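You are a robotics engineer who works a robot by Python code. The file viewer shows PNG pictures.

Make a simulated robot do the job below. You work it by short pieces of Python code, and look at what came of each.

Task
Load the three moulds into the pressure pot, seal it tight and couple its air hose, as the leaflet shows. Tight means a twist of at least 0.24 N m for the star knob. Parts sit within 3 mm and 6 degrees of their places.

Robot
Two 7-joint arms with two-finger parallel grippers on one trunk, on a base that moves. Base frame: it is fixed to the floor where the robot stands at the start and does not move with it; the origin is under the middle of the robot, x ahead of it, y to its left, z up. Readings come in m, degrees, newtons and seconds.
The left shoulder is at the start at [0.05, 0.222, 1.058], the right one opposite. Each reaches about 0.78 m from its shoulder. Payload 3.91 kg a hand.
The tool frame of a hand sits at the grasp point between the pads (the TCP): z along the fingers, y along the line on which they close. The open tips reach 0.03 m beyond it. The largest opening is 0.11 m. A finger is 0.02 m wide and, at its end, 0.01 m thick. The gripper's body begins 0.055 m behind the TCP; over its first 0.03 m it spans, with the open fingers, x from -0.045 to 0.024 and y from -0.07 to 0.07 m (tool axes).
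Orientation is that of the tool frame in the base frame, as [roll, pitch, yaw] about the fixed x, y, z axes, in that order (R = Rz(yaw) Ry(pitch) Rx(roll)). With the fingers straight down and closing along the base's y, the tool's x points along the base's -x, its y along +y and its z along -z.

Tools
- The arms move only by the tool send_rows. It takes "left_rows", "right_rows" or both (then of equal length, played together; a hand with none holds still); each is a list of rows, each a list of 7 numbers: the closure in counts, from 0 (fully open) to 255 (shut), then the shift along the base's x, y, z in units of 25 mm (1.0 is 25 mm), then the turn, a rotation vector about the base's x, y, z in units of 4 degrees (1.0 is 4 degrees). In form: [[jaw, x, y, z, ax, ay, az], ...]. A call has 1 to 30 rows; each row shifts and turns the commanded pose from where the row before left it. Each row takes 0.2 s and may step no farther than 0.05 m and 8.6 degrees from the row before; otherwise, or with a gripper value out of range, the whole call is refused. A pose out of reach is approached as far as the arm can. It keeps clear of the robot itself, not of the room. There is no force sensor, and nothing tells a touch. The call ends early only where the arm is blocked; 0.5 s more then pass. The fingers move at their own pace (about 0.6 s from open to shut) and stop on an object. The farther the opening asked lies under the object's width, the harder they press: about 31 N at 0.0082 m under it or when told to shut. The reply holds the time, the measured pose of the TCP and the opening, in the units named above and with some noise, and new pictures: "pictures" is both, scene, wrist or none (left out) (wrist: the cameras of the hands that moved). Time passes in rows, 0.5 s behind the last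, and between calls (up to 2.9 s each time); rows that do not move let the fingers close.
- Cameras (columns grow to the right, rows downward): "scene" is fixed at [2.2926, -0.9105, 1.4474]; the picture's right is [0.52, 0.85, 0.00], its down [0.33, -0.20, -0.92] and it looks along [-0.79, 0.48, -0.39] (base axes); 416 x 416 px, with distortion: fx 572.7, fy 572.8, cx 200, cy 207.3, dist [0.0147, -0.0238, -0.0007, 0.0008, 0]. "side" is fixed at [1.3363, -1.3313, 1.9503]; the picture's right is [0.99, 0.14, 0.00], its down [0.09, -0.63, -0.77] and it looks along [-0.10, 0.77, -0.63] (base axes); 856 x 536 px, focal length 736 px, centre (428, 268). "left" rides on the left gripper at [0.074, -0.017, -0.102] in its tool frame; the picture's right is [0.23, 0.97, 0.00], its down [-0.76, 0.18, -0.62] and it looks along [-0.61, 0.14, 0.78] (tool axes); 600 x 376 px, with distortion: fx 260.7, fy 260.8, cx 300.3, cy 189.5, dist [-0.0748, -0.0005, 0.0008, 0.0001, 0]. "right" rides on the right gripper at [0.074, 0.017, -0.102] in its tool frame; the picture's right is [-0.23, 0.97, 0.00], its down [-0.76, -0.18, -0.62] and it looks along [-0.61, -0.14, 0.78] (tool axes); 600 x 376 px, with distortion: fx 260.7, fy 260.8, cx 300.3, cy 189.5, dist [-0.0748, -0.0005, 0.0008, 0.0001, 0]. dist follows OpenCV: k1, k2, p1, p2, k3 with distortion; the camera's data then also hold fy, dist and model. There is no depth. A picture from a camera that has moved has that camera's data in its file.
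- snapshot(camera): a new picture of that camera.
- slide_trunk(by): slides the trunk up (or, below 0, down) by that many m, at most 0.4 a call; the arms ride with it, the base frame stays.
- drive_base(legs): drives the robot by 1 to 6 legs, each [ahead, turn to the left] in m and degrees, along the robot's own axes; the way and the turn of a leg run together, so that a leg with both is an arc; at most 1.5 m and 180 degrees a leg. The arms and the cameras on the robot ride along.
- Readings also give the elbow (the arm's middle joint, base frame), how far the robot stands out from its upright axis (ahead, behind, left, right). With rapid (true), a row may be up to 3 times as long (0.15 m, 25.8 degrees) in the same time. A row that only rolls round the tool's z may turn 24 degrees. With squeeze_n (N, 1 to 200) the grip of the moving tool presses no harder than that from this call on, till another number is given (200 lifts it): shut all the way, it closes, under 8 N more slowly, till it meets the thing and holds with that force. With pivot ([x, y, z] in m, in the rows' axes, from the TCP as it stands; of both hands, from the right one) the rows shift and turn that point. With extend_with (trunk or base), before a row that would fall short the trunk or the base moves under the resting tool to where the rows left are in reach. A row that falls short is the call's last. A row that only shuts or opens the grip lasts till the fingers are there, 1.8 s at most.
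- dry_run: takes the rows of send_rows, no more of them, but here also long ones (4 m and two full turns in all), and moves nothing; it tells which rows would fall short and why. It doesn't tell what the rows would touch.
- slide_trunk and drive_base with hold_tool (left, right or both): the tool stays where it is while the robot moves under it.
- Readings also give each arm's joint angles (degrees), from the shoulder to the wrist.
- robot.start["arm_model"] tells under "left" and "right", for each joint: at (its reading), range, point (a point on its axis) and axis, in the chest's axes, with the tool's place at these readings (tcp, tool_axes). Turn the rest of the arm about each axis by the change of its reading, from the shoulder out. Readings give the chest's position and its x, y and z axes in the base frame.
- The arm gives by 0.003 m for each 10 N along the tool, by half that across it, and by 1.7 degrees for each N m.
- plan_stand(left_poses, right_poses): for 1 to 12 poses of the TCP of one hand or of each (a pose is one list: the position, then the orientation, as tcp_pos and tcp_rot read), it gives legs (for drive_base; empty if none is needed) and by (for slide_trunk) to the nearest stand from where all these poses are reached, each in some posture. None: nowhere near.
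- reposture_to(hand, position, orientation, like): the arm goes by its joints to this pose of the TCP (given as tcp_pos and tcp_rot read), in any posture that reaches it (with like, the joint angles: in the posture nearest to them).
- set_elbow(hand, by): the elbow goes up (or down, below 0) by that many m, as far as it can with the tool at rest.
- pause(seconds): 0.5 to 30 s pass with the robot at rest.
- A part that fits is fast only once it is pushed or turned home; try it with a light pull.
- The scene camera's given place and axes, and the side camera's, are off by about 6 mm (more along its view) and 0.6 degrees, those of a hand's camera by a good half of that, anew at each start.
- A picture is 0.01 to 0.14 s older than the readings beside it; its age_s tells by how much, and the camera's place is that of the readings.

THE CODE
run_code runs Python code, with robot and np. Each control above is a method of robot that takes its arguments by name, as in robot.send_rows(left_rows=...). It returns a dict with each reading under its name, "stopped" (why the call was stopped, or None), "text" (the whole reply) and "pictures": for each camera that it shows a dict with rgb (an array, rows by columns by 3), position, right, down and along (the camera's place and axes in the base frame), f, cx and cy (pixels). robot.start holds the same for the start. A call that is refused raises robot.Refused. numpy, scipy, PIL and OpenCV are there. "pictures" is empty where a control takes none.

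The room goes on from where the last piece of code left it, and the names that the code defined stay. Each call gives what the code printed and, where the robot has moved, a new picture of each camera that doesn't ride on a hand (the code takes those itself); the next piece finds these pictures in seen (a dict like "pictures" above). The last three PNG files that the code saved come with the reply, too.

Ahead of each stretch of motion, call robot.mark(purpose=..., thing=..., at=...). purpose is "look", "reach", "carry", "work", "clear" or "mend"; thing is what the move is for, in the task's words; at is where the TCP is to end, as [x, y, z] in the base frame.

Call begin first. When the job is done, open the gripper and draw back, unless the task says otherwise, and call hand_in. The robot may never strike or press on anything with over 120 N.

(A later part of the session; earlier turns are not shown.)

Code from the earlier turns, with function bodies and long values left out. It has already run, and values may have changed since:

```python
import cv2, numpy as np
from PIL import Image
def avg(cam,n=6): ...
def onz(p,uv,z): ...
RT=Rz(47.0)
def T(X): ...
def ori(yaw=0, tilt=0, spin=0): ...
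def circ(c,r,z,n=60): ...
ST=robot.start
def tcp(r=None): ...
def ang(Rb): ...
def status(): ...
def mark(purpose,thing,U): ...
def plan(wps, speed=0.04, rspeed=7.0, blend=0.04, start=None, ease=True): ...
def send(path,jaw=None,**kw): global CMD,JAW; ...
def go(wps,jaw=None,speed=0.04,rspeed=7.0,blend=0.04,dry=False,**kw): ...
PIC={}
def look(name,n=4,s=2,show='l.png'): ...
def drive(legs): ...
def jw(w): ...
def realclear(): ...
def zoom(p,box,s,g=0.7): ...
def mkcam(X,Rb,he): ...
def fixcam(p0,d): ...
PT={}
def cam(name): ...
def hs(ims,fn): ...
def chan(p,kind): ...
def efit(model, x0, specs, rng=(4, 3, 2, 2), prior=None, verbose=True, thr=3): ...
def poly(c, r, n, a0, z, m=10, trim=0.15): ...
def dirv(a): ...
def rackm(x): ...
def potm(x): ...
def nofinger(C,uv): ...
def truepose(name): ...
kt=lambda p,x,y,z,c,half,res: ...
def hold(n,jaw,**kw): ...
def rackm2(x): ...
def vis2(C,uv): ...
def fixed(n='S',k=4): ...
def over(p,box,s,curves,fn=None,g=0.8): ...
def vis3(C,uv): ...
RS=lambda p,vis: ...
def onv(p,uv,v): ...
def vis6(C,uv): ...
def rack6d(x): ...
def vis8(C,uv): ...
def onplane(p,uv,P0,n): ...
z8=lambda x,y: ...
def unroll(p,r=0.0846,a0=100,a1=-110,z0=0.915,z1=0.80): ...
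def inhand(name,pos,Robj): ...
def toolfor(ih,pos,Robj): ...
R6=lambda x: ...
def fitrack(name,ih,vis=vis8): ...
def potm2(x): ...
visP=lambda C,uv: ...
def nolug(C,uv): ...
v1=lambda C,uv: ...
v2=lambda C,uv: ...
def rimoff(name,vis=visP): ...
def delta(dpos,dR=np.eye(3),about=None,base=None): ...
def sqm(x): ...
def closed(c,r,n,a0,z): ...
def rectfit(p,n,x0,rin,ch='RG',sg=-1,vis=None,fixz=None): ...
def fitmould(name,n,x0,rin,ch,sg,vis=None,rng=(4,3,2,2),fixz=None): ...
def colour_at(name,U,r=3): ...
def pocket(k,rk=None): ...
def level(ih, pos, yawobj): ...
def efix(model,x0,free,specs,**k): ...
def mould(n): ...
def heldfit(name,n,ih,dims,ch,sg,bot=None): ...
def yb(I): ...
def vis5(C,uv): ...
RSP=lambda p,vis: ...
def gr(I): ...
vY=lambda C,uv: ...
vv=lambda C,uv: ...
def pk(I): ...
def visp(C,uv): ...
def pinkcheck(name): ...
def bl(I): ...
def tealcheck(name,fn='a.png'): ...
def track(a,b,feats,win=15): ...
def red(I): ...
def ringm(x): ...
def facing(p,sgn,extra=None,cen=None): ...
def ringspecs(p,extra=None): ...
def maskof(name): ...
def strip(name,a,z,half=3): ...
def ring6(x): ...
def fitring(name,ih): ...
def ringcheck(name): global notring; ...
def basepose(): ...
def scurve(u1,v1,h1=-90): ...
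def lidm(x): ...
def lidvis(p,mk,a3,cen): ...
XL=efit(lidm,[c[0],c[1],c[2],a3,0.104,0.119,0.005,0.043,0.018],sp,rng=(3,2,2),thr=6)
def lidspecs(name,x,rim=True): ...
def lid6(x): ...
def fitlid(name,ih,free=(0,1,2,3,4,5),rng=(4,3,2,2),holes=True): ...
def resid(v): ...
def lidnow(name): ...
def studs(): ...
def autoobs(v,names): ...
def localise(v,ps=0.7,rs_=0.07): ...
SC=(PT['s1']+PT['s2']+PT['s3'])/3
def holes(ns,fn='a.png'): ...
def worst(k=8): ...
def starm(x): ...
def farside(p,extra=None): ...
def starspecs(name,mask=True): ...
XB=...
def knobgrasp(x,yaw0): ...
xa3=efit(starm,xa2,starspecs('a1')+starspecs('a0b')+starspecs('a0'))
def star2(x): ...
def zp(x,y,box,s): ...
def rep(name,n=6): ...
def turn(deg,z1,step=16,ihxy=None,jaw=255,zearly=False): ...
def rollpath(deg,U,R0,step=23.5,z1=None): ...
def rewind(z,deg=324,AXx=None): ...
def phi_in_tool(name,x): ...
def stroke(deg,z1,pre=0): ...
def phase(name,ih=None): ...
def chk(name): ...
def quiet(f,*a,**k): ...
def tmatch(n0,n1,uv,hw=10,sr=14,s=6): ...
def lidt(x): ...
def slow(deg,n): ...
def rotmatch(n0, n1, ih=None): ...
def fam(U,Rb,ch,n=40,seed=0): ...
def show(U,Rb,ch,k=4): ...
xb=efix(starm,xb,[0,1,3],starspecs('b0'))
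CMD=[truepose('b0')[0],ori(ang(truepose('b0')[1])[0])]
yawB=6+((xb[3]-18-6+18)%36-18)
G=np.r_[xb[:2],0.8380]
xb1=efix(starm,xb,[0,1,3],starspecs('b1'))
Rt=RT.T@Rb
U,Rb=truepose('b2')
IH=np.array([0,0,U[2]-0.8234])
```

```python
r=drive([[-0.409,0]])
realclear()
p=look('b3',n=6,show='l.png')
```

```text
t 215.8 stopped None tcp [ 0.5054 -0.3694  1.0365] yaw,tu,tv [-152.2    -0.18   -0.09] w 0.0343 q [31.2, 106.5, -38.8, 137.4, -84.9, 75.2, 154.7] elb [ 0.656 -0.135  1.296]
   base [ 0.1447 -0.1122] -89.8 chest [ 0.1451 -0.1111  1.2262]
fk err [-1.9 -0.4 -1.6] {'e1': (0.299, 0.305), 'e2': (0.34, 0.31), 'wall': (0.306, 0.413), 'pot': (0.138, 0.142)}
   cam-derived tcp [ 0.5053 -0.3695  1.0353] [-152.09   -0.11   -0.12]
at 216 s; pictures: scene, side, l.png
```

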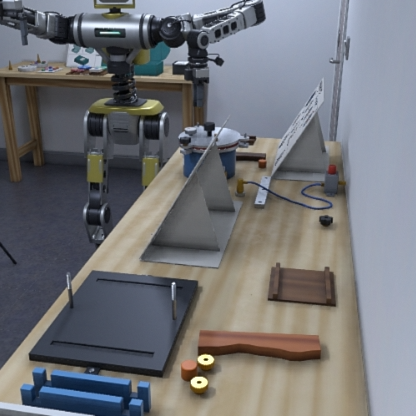

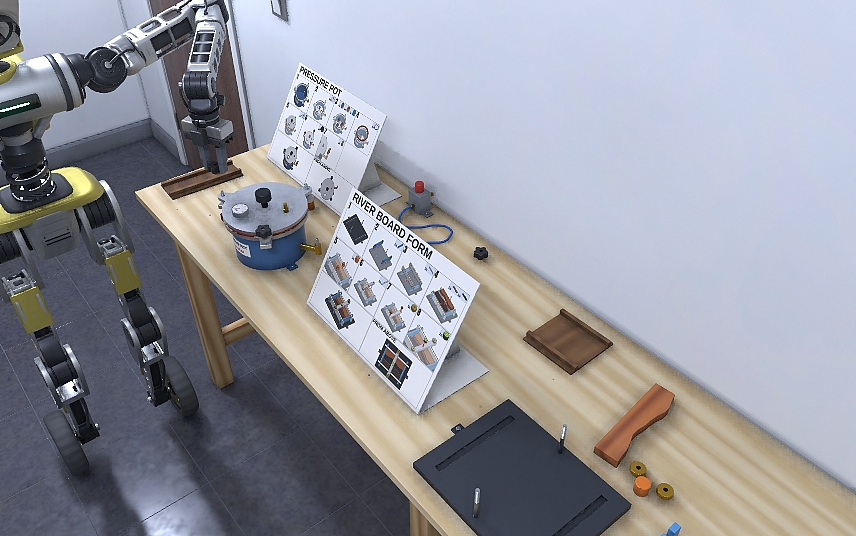

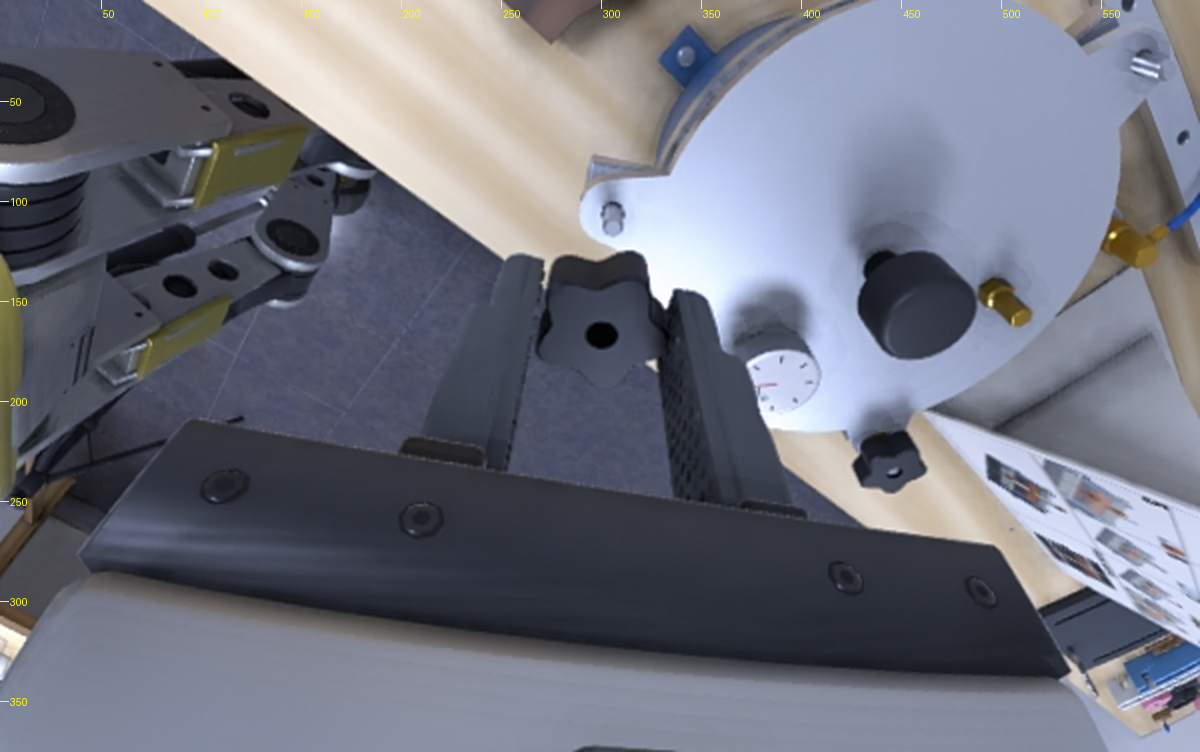

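```python
p=cam('b3'); U,Rb=truepose('b3'); Rt=RT.T@Rb
xk=efix(starm,np.r_[U+Rt@IH,0,0.0153,0.0023,0.004],[0,1],[(p,'h','gray',1,None)])
ihB=Rt.T@(xk[:3]-U); print(ihB*1000,U,ang(Rb))
mk=maskof('b3')
xl=efit(lidt,[1.5,0,0,0],[(p,'o','B',-1,lambda C,uv:mk(C,uv)&(uv[:,0]>335)&((uv[:,0]<470)|(uv[:,1]>70))&(uv[:,1]<205))],rng=(5,3,2))
print(xl,[lidt(xl)['h%d'%i].mean(0).round(4) for i in range(3)])
s=np.array(PT['s2'])
cur=[circ(s[:2],0.004,s[2],20),lidt(xl)['h2']]
box=(285,85,330,130)
Image.fromarray(np.hstack([zoom(p,box,14,1.0),over(p,box,14,cur,g=1.0)])).save('l.png')
over(p,(250,0,600,260),3,list(lidt(xl).values())+[circ(np.array(PT[k])[:2],0.003,PT[k][2],20) for k in ('s1','s2','s3')],fn='m.png');
```

```text
fit [ 0.5048 -0.3698] n [21] med 0.25
[-0.5407  0.0475 14.4216] [ 0.5053 -0.3694  1.0359] (np.float64(-152.14380041278608), np.float64(-0.14317359326245727), np.float64(-0.10507633744085455))
fit [ 2.2152 -0.0005  0.001   0.0007] n [70] med 0.12
[ 2.2152 -0.0005  0.001   0.0007] [array([ 0.5068, -0.5798,  0.9247]), array([ 0.6851, -0.4769,  0.9316]), array([ 0.5067, -0.3739,  0.9316])]
at 216 s; pictures: l.png, m.png
```

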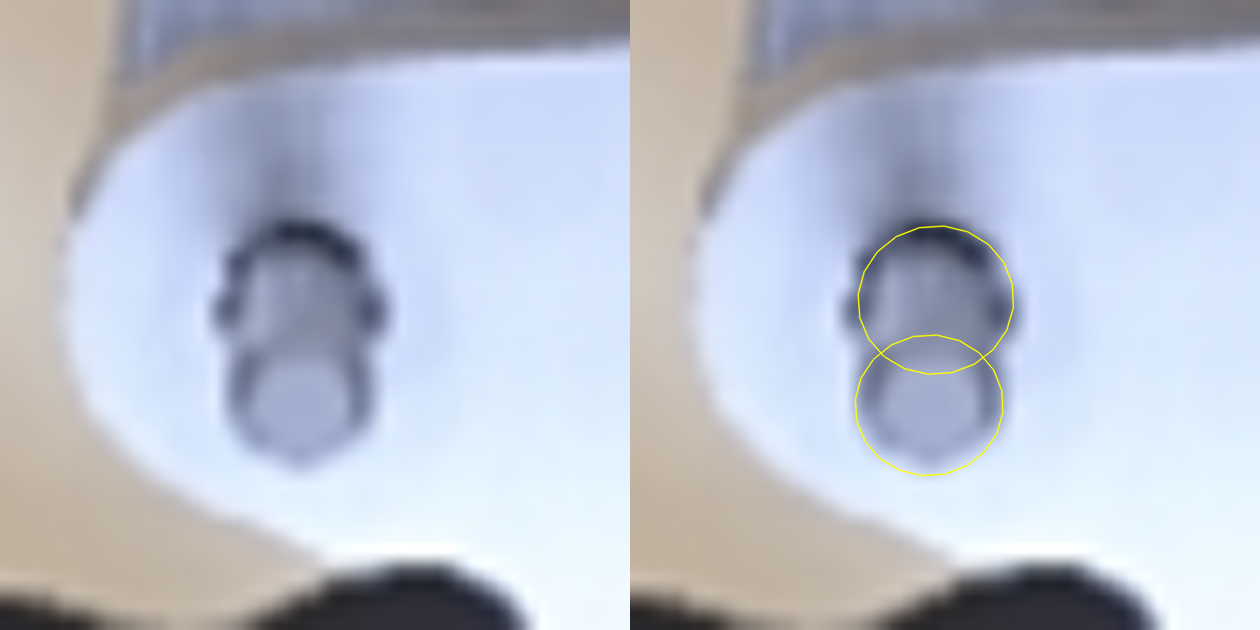

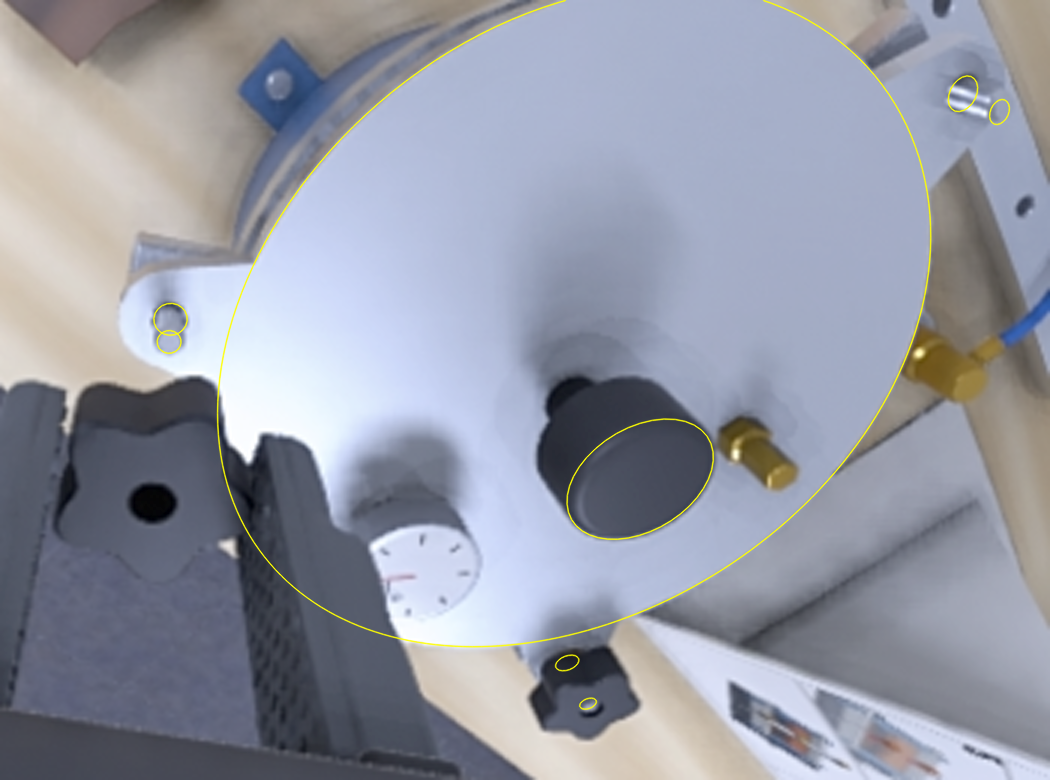

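```python
tip=T(onz(p,zp(300,402,box[:2],14),0.9451)); print(tip)
IH=ihB.copy()
CMD=[U.copy(),ori(ang(Rb)[0])]
C0=U.copy(); C0[:2]+=tip[:2]-xk[:2]
path=plan([(np.r_[C0[:2],1.005],CMD[1]),(np.r_[C0[:2],0.984],CMD[1])],speed=0.02)
path+=[(np.r_[C0[:2],z],CMD[1]) for z in (0.981,0.978,0.9755)]
r=send(path,255)
x=rep('b4')
Image.fromarray(zoom(cam('b4'),(200,60,400,220),5,0.8)).save('l.png')
```

```text
[ 0.5058 -0.3739  0.9451]
t 217.7 stopped None tcp [ 0.5065 -0.3736  0.9745] yaw,tu,tv [-152.2    -0.04   -0.14] w 0.0343 q [24.8, 100.1, -44.7, 134.9, -97.5, 69.6, 158.0] elb [ 0.663 -0.156  1.268]
   base [ 0.1448 -0.1117] -89.8 chest [ 0.1453 -0.1109  1.2278]
   err mm [ 0.2 -0.1 -1. ] rot [-0.14  0.04 -0.06]
    ["left joints allow a turn about the tool's z of: [330.0, -10.0]"]
   cam-derived tcp [ 0.5053 -0.3739  0.9746] [-152.04   -0.02   -0.14]
  true [ 0.5059 -0.3738  0.9746] [-152.12   -0.03   -0.14] cmd [ 0.5063 -0.3736  0.9755] -152.14 hole in tool [-0.51  0.06 14.42]
at 218 s; pictures: scene, side, l.png
```

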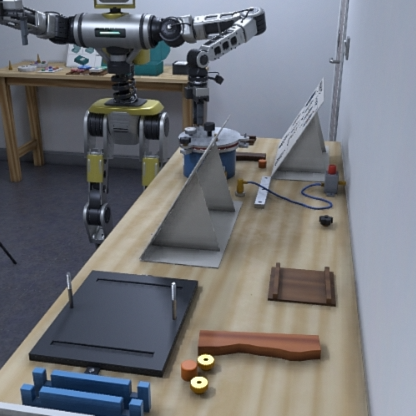

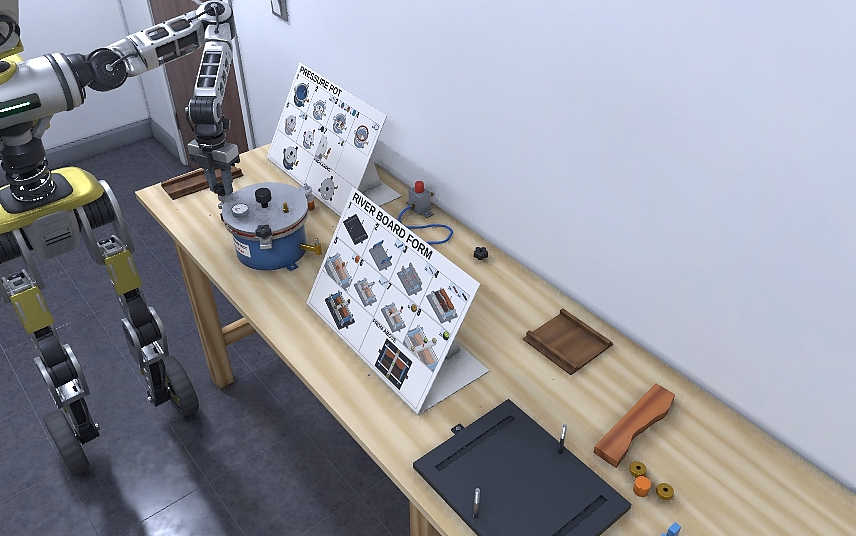

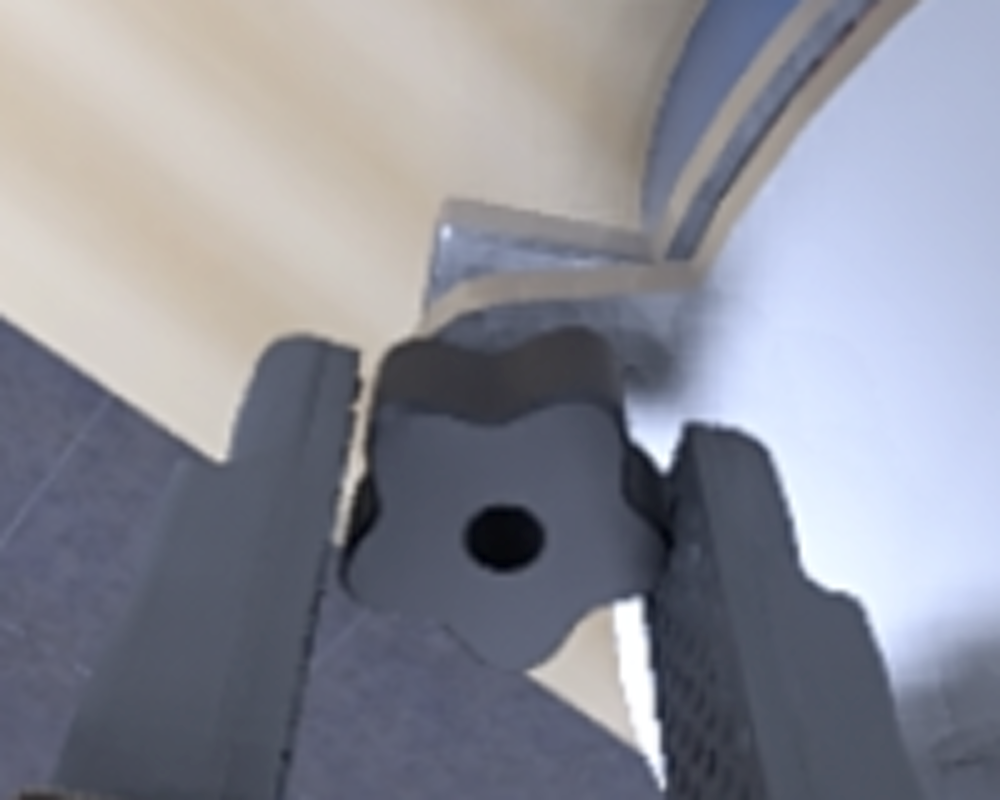

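```python
r=send([(np.r_[C0[:2],z],CMD[1]) for z in (0.972,0.969,0.9665)],255)
x=rep('b5')
mark('work','star knob',[0.5056,-0.374,0.962])
if truepose('b5')[0][2]<0.9715:
    r=turn(-320,0.9660,step=20)
    x=rep('b6'); print(phase('b5'),phase('b6'))
    Image.fromarray(zoom(cam('b6'),(0,0,600,376),2,0.8)).save('l.png')
```

```text
t 218.4 stopped None tcp [ 0.5052 -0.3723  0.969 ] yaw,tu,tv [-152.3     0.     -0.22] w 0.0343 q [24.2, 99.7, -45.4, 134.5, -98.7, 68.8, 158.1] elb [ 0.663 -0.156  1.263]
   base [ 0.1447 -0.1116] -89.8 chest [ 0.1451 -0.1092  1.2265]
   err mm [-1.1  1.3  2.5] rot [-0.22 -0.   -0.16]
    ["left joints allow a turn about the tool's z of: [330.0, -10.0]"]
   cam-derived tcp [ 0.506  -0.3739  0.9695] [-152.15   -0.03   -0.35]
  true [ 0.5056 -0.3731  0.9693] [-152.23   -0.01   -0.29] cmd [ 0.5063 -0.3736  0.9665] -152.14 hole in tool [-0.55  0.06 14.42]
t 222.2 stopped None tcp [ 0.5049 -0.3731  0.9666] yaw,tu,tv [-112.     -0.13   -0.06] w 0.0343 q [16.0, 101.2, -38.5, 134.6, -98.1, 66.6, -161.0] elb [ 0.663 -0.161  1.274]
   base [ 0.1448 -0.1117] -89.8 chest [ 0.1471 -0.1102  1.2273]
   err mm [-1.1  0.3  0.6] rot [-0.06  0.13  0.14]
    ["left joints allow a turn about the tool's z of: [10.0, -330.0]"]
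   cam-derived tcp [ 0.5064 -0.3745  0.9686] [-111.76    0.08   -0.18]
  true [ 0.5057 -0.3738  0.9676] [-111.88   -0.03   -0.12] cmd [ 0.506  -0.3734  0.966 ] -112.14 hole in tool [-0.46  0.08 14.42]
20.0 16.5
at 222 s; pictures: scene, side, l.png
```

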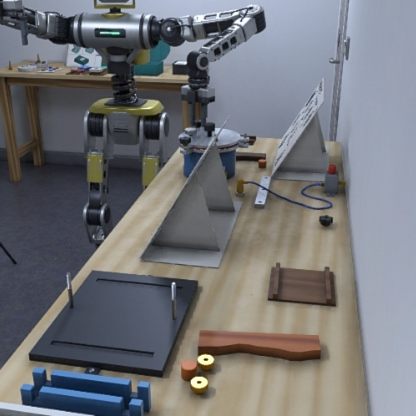

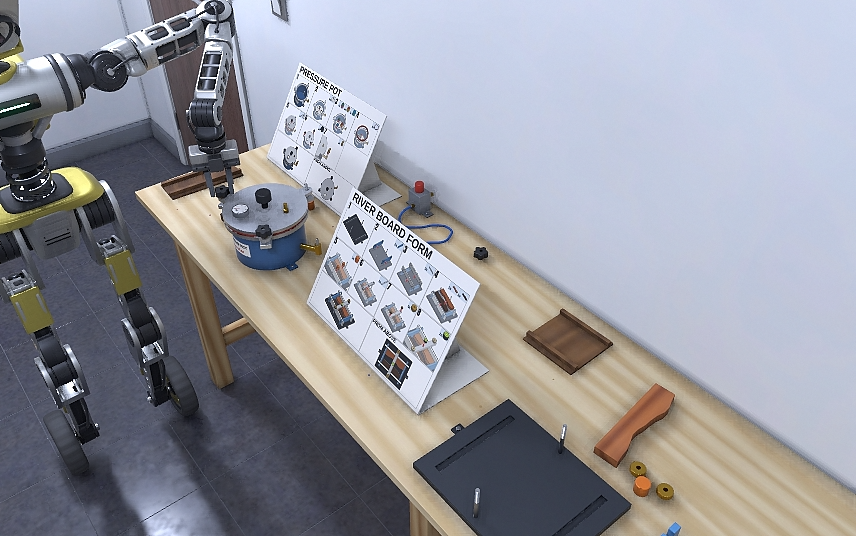

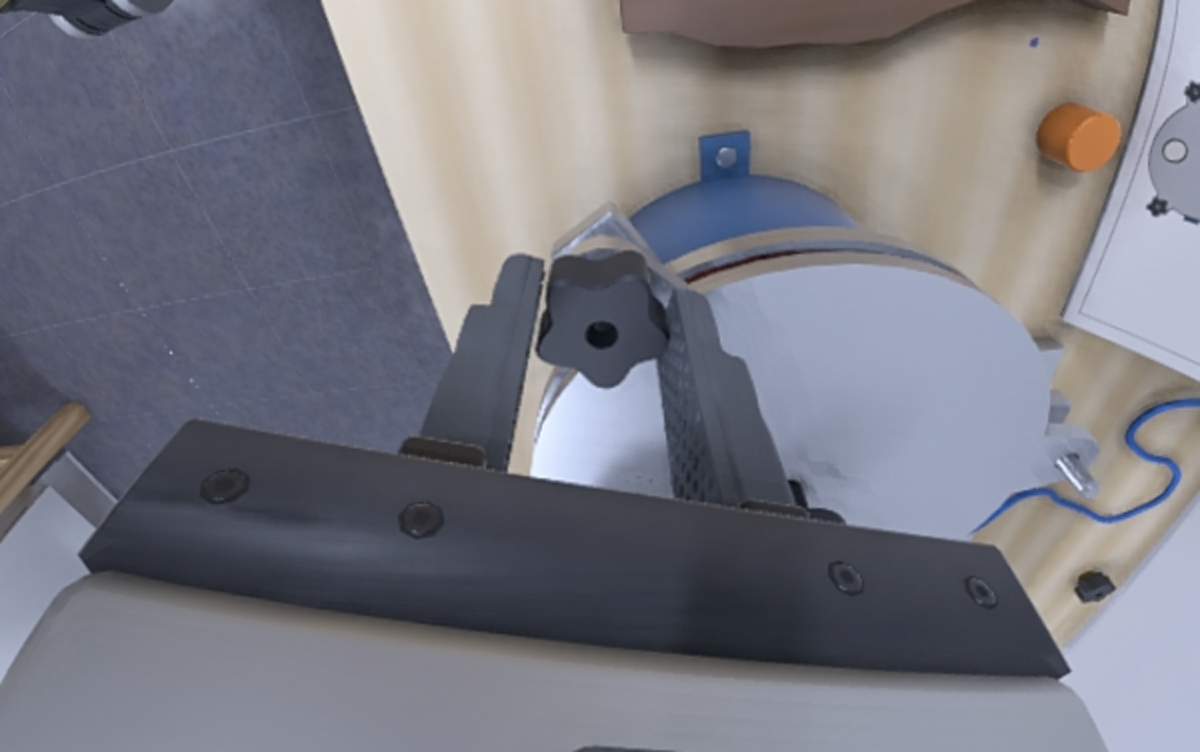

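```python
r=quiet(send,[(np.r_[CMD[0][:2],z],CMD[1]) for z in (0.970,0.9725)],255)
x=rep('b7')
if truepose('b7')[0][2]<0.9697:
    AX=(CMD[0]+(RT.T@CMD[1])@np.r_[IH[:2],0])[:2]+np.array([-0.0002,0]); print(AX)
    r=quiet(rewind,0.9680); IH=np.array([0,0,0.0142])
    r=quiet(stroke,-324,0.9667,pre=2)
    x=rep('b8'); print(phase('b8')); status()
    Image.fromarray(zoom(cam('b8'),(150,40,600,290),3,0.8)).save('l.png')
```

```text
cam-derived tcp [ 0.5066 -0.3735  0.9677] [-111.98   -0.05   -0.1 ]
  true [ 0.5058 -0.3734  0.9672] [-112.04   -0.09   -0.08] cmd [ 0.506  -0.3734  0.9725] -112.14 hole in tool [-0.46  0.09 14.42]
[ 0.5056 -0.3739]
   cam-derived tcp [ 0.5051 -0.3748  0.9668] [-112.16    0.05   -0.24]
  true [ 0.5053 -0.3749  0.9672] [-112.18    0.01   -0.28] cmd [ 0.5056 -0.3739  0.9667] -112.14 hole in tool [ 1.59 -0.18 14.19]
55.5
t 231.7 stopped None tcp [ 0.5056 -0.375   0.9677] yaw,tu,tv [-112.2    -0.02   -0.32] w 0.0343 q [14.8, 101.0, -37.3, 134.4, -98.2, 66.5, -161.3] elb [ 0.663 -0.165  1.274]
   base [ 0.1447 -0.1116] -89.8 chest [ 0.146  -0.1083  1.2263]
at 232 s; pictures: scene, side, l.png
```

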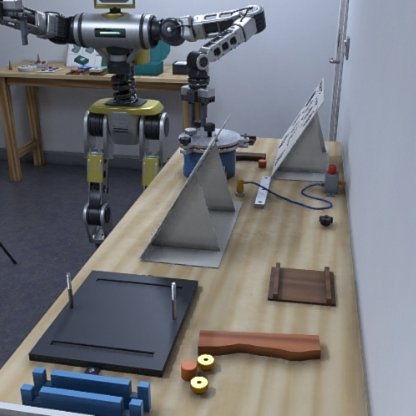

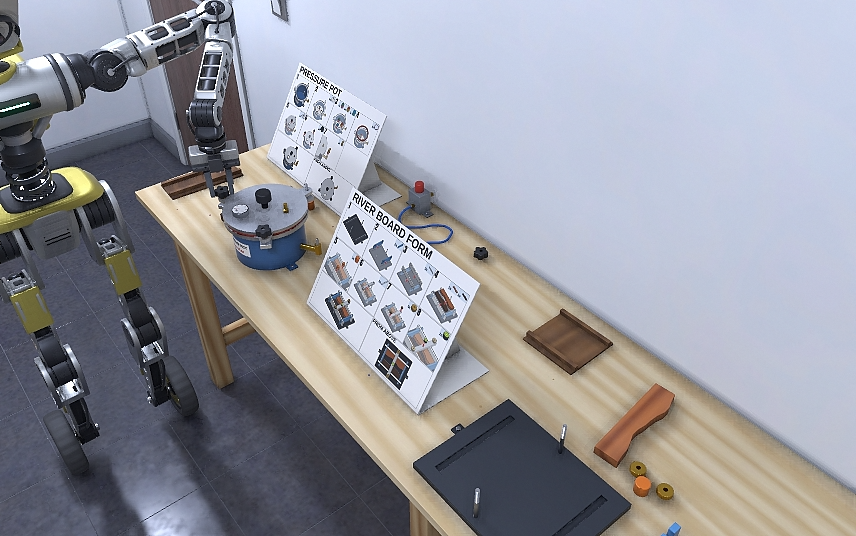

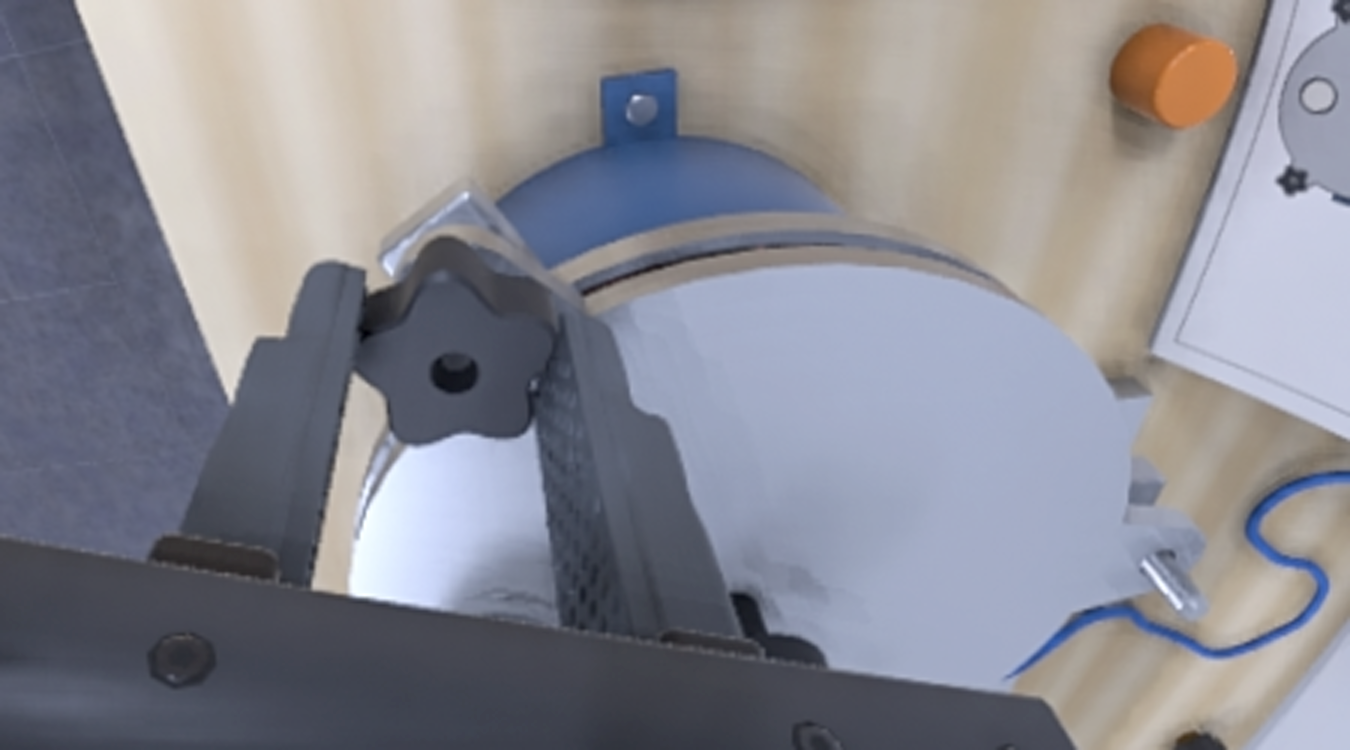

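```python
AX=AX+0.0006*np.array([0.85,0.53])
for k,(z0,z1,ph0) in enumerate([(0.9663,0.9650,18),(0.9651,0.9638,54)]):
    r=quiet(rewind,z0)
    r=quiet(stroke,-324,z1,pre=2)
    n='b%d'%(9+k); lag,ph=quiet(chk,n); x=rep(n,n=4)
    if lag>0.7 or abs((ph-ph0+36)%72-36)>5 or r['stopped']: break
status()
Image.fromarray(zoom(cam(n),(150,40,600,290),3,0.8)).save('l.png')
```

```text
>> b9 z 0.9648 lag 0.04 phase 36.5
   cam-derived tcp [ 0.5059 -0.3747  0.965 ] [-112.01    0.13   -0.2 ]
  true [ 0.5057 -0.3749  0.9648] [-112.1     0.05   -0.14] cmd [ 0.5061 -0.3736  0.965 ] -112.14 hole in tool [ 0.5   0.07 14.2 ]
t 241.0 stopped None tcp [ 0.5055 -0.3751  0.9646] yaw,tu,tv [-112.2    -0.04   -0.09] w 0.0329 q [17.0, 100.0, -39.7, 134.1, -99.0, 67.2, -161.2] elb [ 0.663 -0.163  1.269]
   base [ 0.1447 -0.1116] -89.8 chest [ 0.1456 -0.1095  1.2276]
at 241 s; pictures: scene, side, l.png
```

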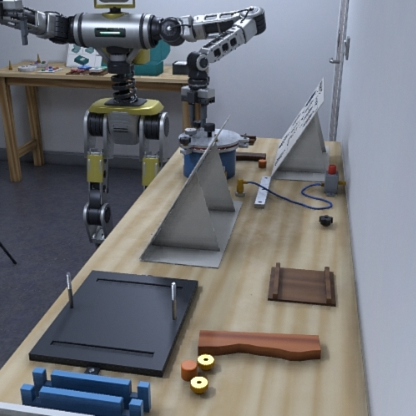

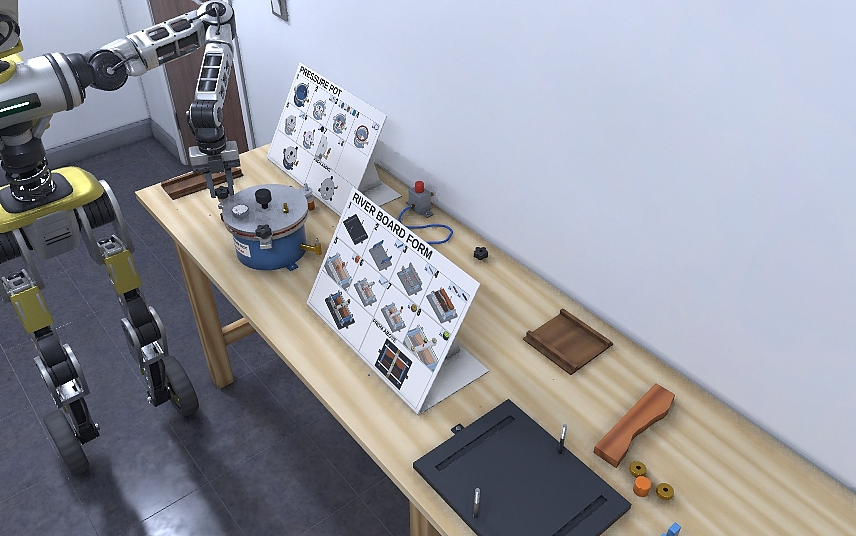

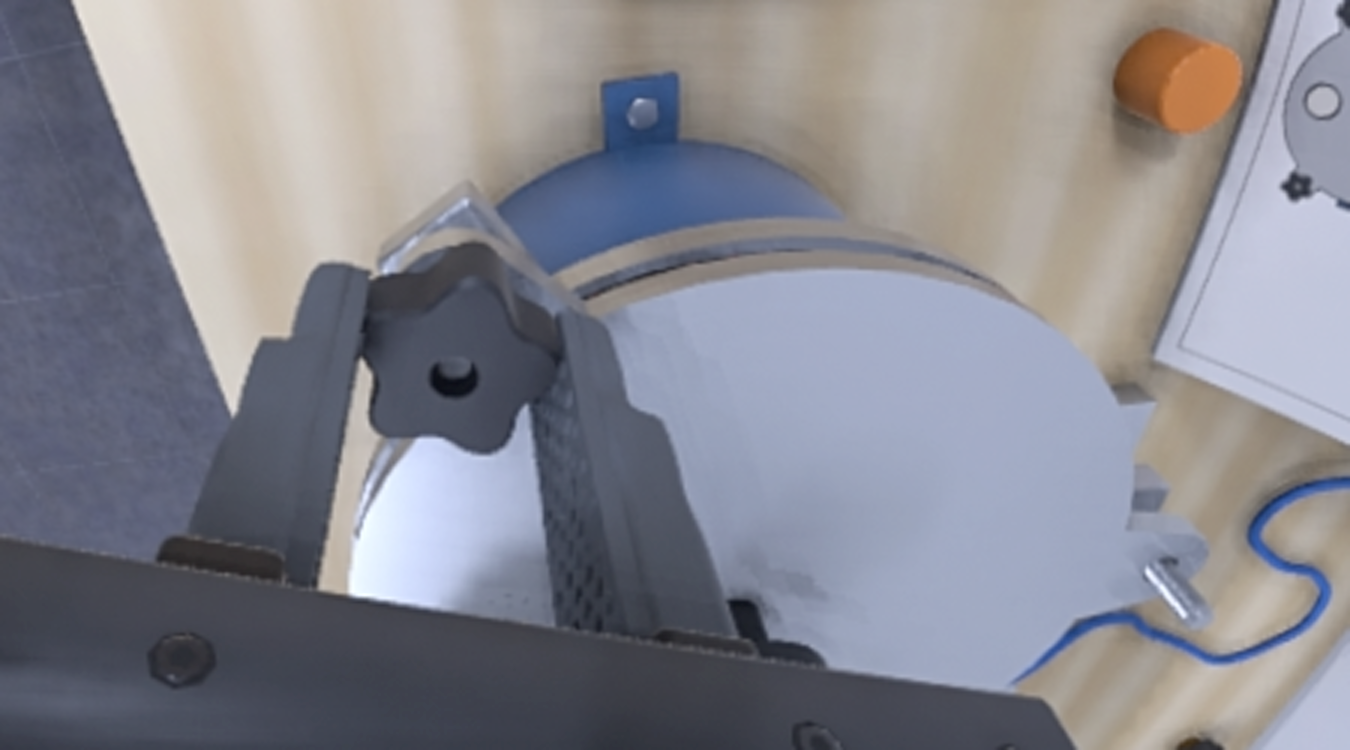

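```python
AX=AX+0.0003*np.array([0.85,0.53])
r=quiet(rewind,0.9651)
r=quiet(stroke,-324,0.9638,pre=2)
lag,ph=quiet(chk,'b10'); TOT=1274; print(ST['left_grip_width'])
if lag<0.6 and abs((ph+18)%36-18)<5:
    r=quiet(rewind,0.9640); zc=0.9640
    for i,d in enumerate([180,72,36,36]):
        zc-=d/360*0.00125
        r=quiet(stroke,-d,zc,pre=2 if i==0 else 0); TOT+=d
        n='b11_%d'%i; lag,ph=quiet(chk,n); print(TOT,ST['left_grip_width'])
        if lag>0.7 or abs((ph+18)%36-18)>5 or r['stopped']: break
else: n='b10'
status()
Image.fromarray(zoom(cam(n),(0,0,600,376),2,0.8)).save('l.png')
```

```text
>> b10 z 0.9638 lag -0.03 phase 0.5
0.033
  >> b11_0 z 0.9623 lag 0.05 phase 70.0
1454 0.0332
  >> b11_1 z 0.9620 lag 0.29 phase 50.0
1526 0.0343
t 258.7 stopped None tcp [ 0.5052 -0.3731  0.9626] yaw,tu,tv [-39.8    0.04  -0.42] w 0.0343 q [17.6, 99.8, -41.0, 134.2, -99.9, 66.7, -88.6] elb [ 0.664 -0.16   1.268]
   base [ 0.1447 -0.1116] -89.8 chest [ 0.1457 -0.11    1.229 ]
at 259 s; pictures: scene, side, l.png
```

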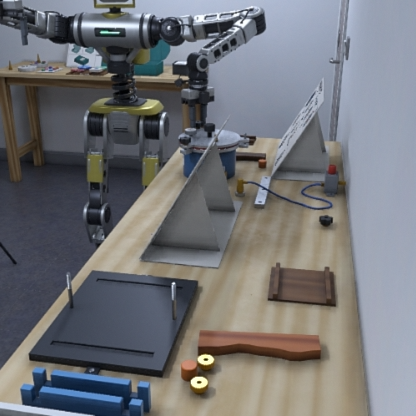

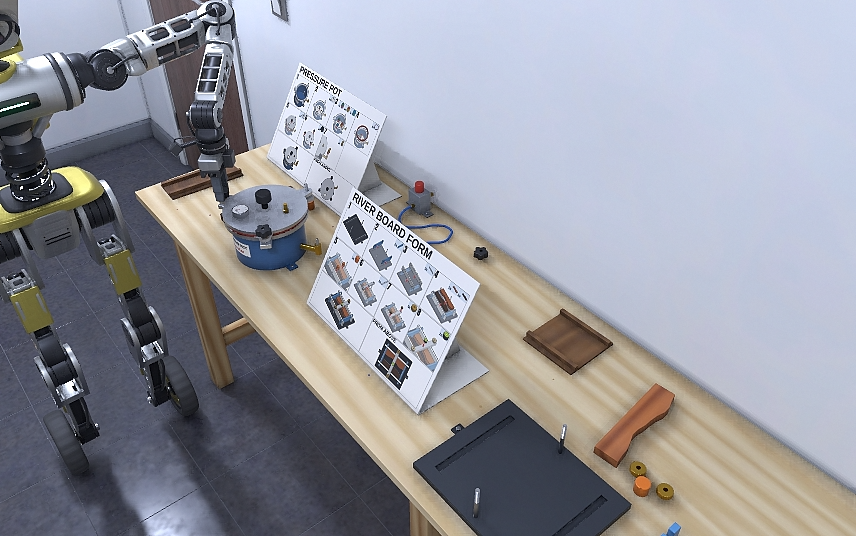

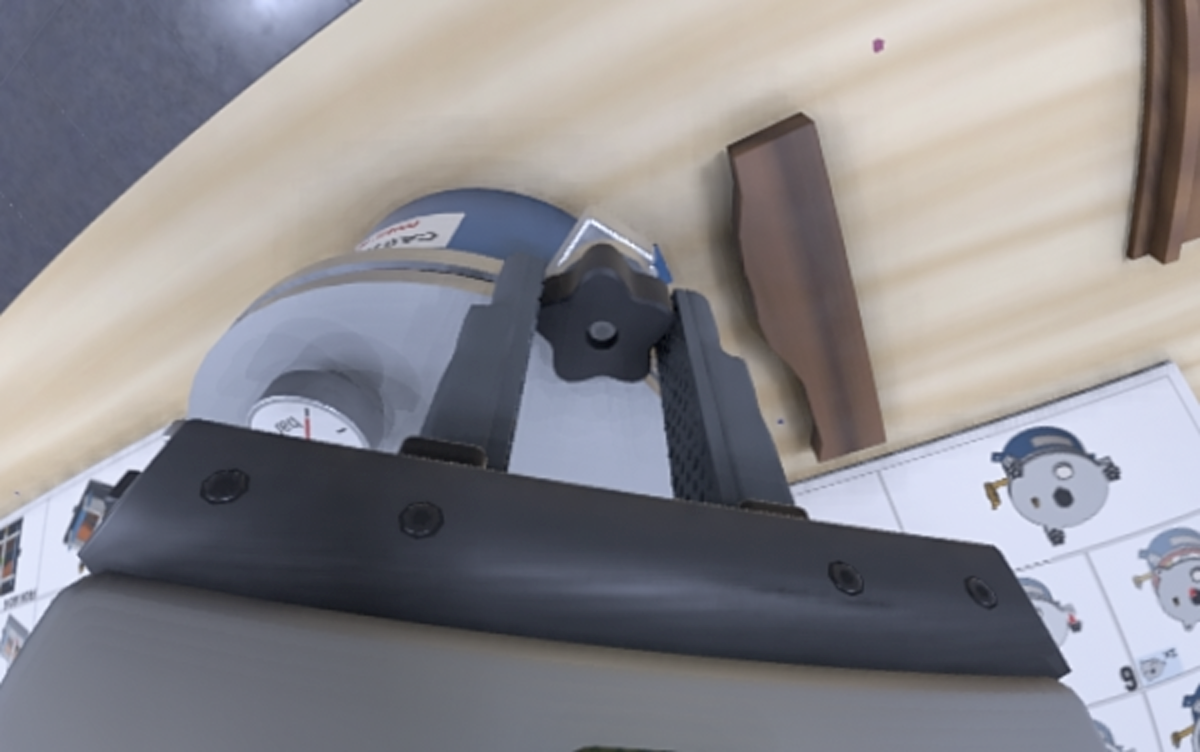

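```python
ims=[zoom(cam(n),(255,115,345,205),5,0.6) for n in ('b9','b10','b11_0','b11_1','a14','a16')]
Image.fromarray(np.vstack([np.hstack(ims[:3]),np.hstack(ims[3:])])).save('l.png')
```

```text
at 259 s; pictures: l.png
```

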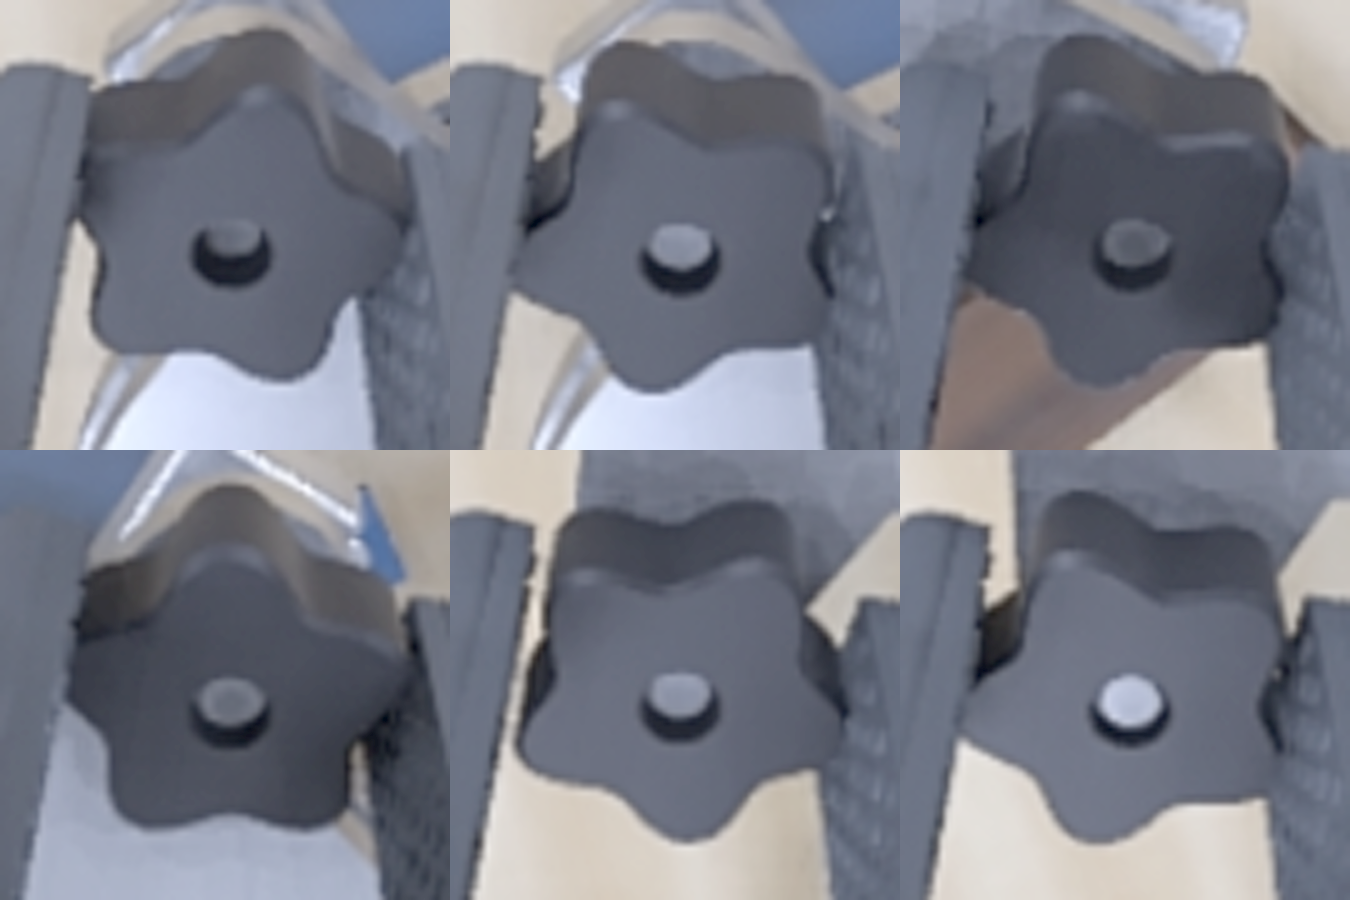

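```python
def lid3(x): # z at s1,s2,s3, dx,dy
    d=lidm([SC[0]+x[3],SC[1]+x[4],0,-120,*XL[4:]])
    P=np.array([PT[k][:2] for k in('s1','s2','s3')]); co=np.linalg.solve(np.c_[P,np.ones(3)],np.array(x[:3]))
    out={}
    for k,c in d.items():
        c2=c.copy(); c2[:,2]=c[:,2]+c[:,:2]@co[:2]+co[2]; c2[:,:2]-=c[:,2:3]*co[:2]; out[k]=c2
    return out
ims=[]
for n in ('b6','b8','b9','b10'):
    p=cam(n); ims.append(over(p,(490,190,570,260),4,[circ(np.array(PT['s3'])[:2],0.0044,z,20) for z in (0.926,)]+[circ(np.array(PT['s3'])[:2],0.003,0.9451,20)],g=1.2))
ims2=[zoom(cam(n),(490,190,570,260),4,1.5) for n in ('b6','b8','b9','b10')]
Image.fromarray(np.vstack([np.hstack(ims),np.hstack(ims2)])).save('l.png')
def depth(n):
    p=cam(n); U,Rb=truepose(n); Rt=RT.T@Rb; c=U+Rt@IH
    x=efix(starm,np.r_[c,0,0.0153,0.0023,0.004],[0,1],[(p,'h','gray',1,lambda C,uv:uv[:,1]>uv[:,1].mean()-1.5)],verbose=False)
    m=lambda y:{'t':circ(x[:2],0.0031,x[2]-y[0],40)}
    y=efit(m,[0.004],[(p,'t','gray',-1,lambda C,uv:uv[:,1]>uv[:,1].mean()+1.5)],rng=(2.5,2,1.5),verbose=False,thr=1.5)
    return round(y[0]*1000,2)
print({n:depth(n) for n in ('a13','a14','a15_0','a15_1','a15_2','a16','b9','b10','b11_0','b11_1')})
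S_now=avg('side',6); C_now=avg('scene',6); PIC['Sk2']=S_now; PIC['Ck2']=C_now
Image.fromarray(np.vstack([zoom(PIC[k],(165,112,275,165),10,0.9) for k in ('Ck1','Ck2')])).save('c.png')
Image.fromarray(zoom(cam('b11_0'),(0,0,600,376),2,0.8)).save('m.png')
```

```text
{'a13': np.float64(4.62), 'a14': np.float64(3.66), 'a15_0': np.float64(3.5), 'a15_1': np.float64(3.0), 'a15_2': np.float64(2.54), 'a16': np.float64(2.72), 'b9': np.float64(5.05), 'b10': np.float64(3.86), 'b11_0': np.float64(3.35), 'b11_1': np.float64(3.24)}
at 259 s; pictures: l.png, c.png, m.png
```

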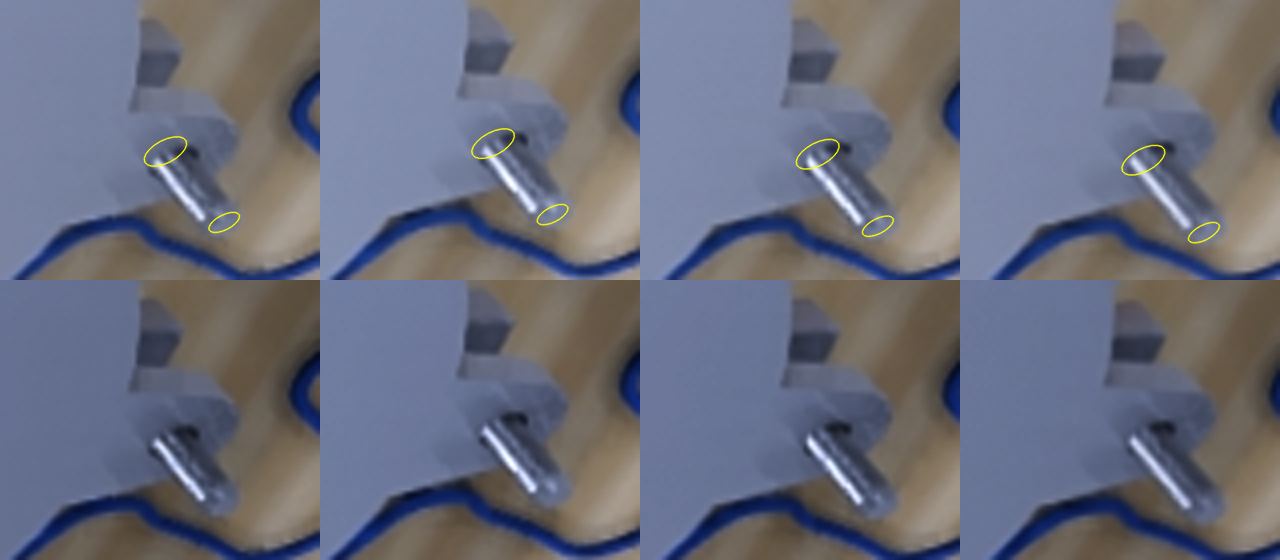

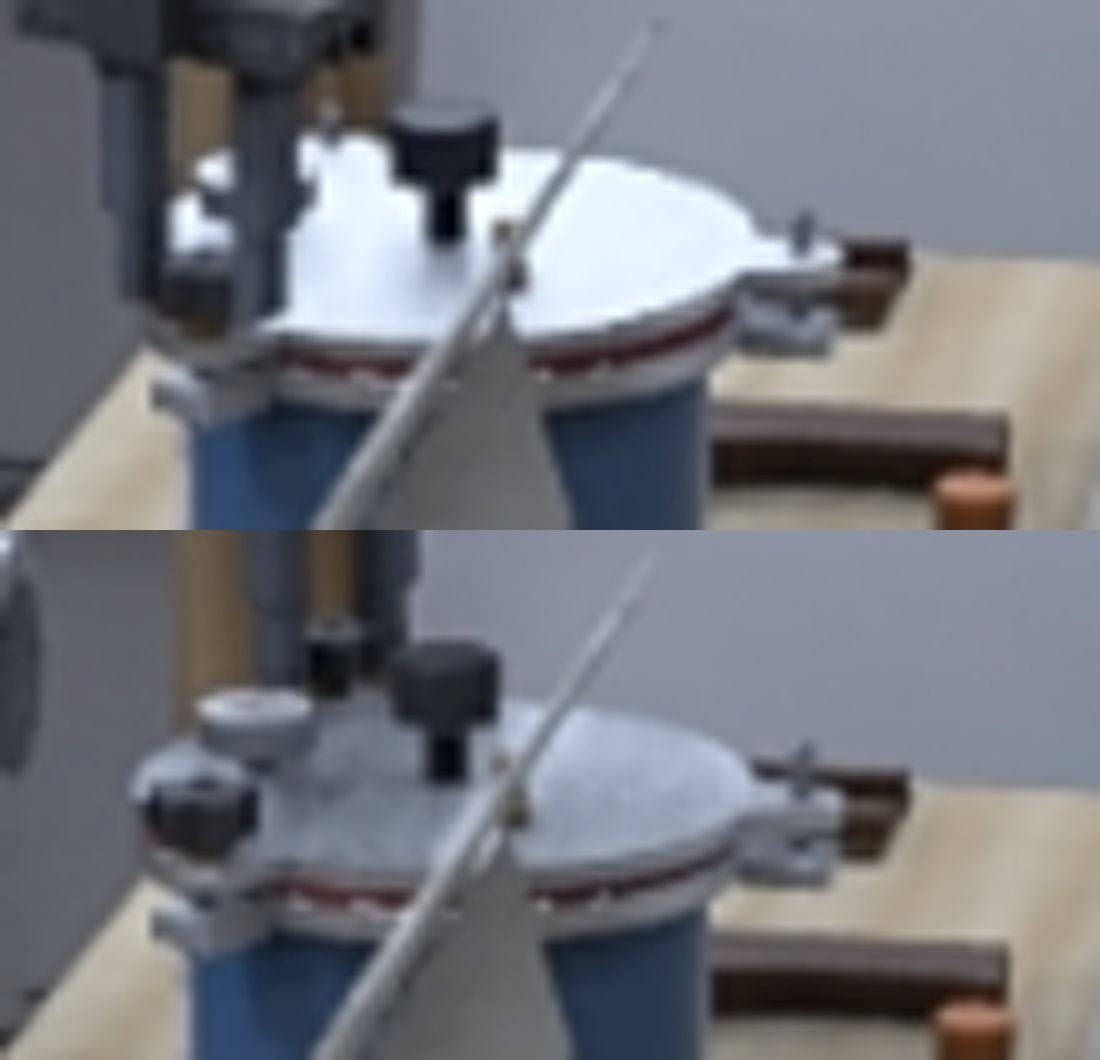

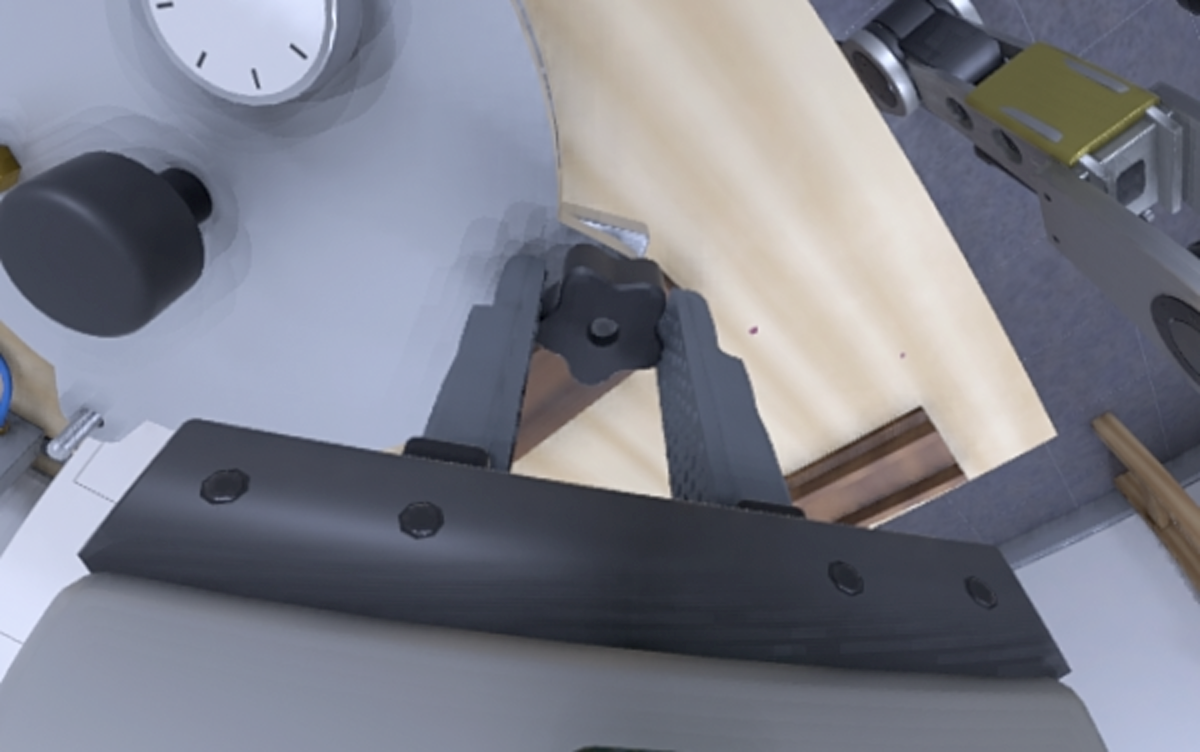

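```python
def wphase(n): return (ang(truepose(n)[1])[0]+phase(n))%72
print('world phase',wphase('b11_1'))
r=quiet(slow,-22,5); lag,ph=quiet(chk,'b12'); print(ST['left_grip_width'],wphase('b12'),depth('b12'))
r=quiet(slow,-4,2); lag,ph=quiet(chk,'b13'); print(ST['left_grip_width'],wphase('b13'),depth('b13'))
ims=[zoom(cam(n),(255,115,345,205),5,0.6) for n in ('b11_1','b12','b13')]
Image.fromarray(np.hstack(ims)).save('l.png')
```

```text
world phase 10.14437761666052
  >> b12 z 0.9628 lag 0.68 phase 70.5
0.0333 9.031377670512775 3.37
  >> b13 z 0.9623 lag 1.07 phase 0.5
0.0334 7.428946930024637 3.47
at 261 s; pictures: scene, side, l.png
```

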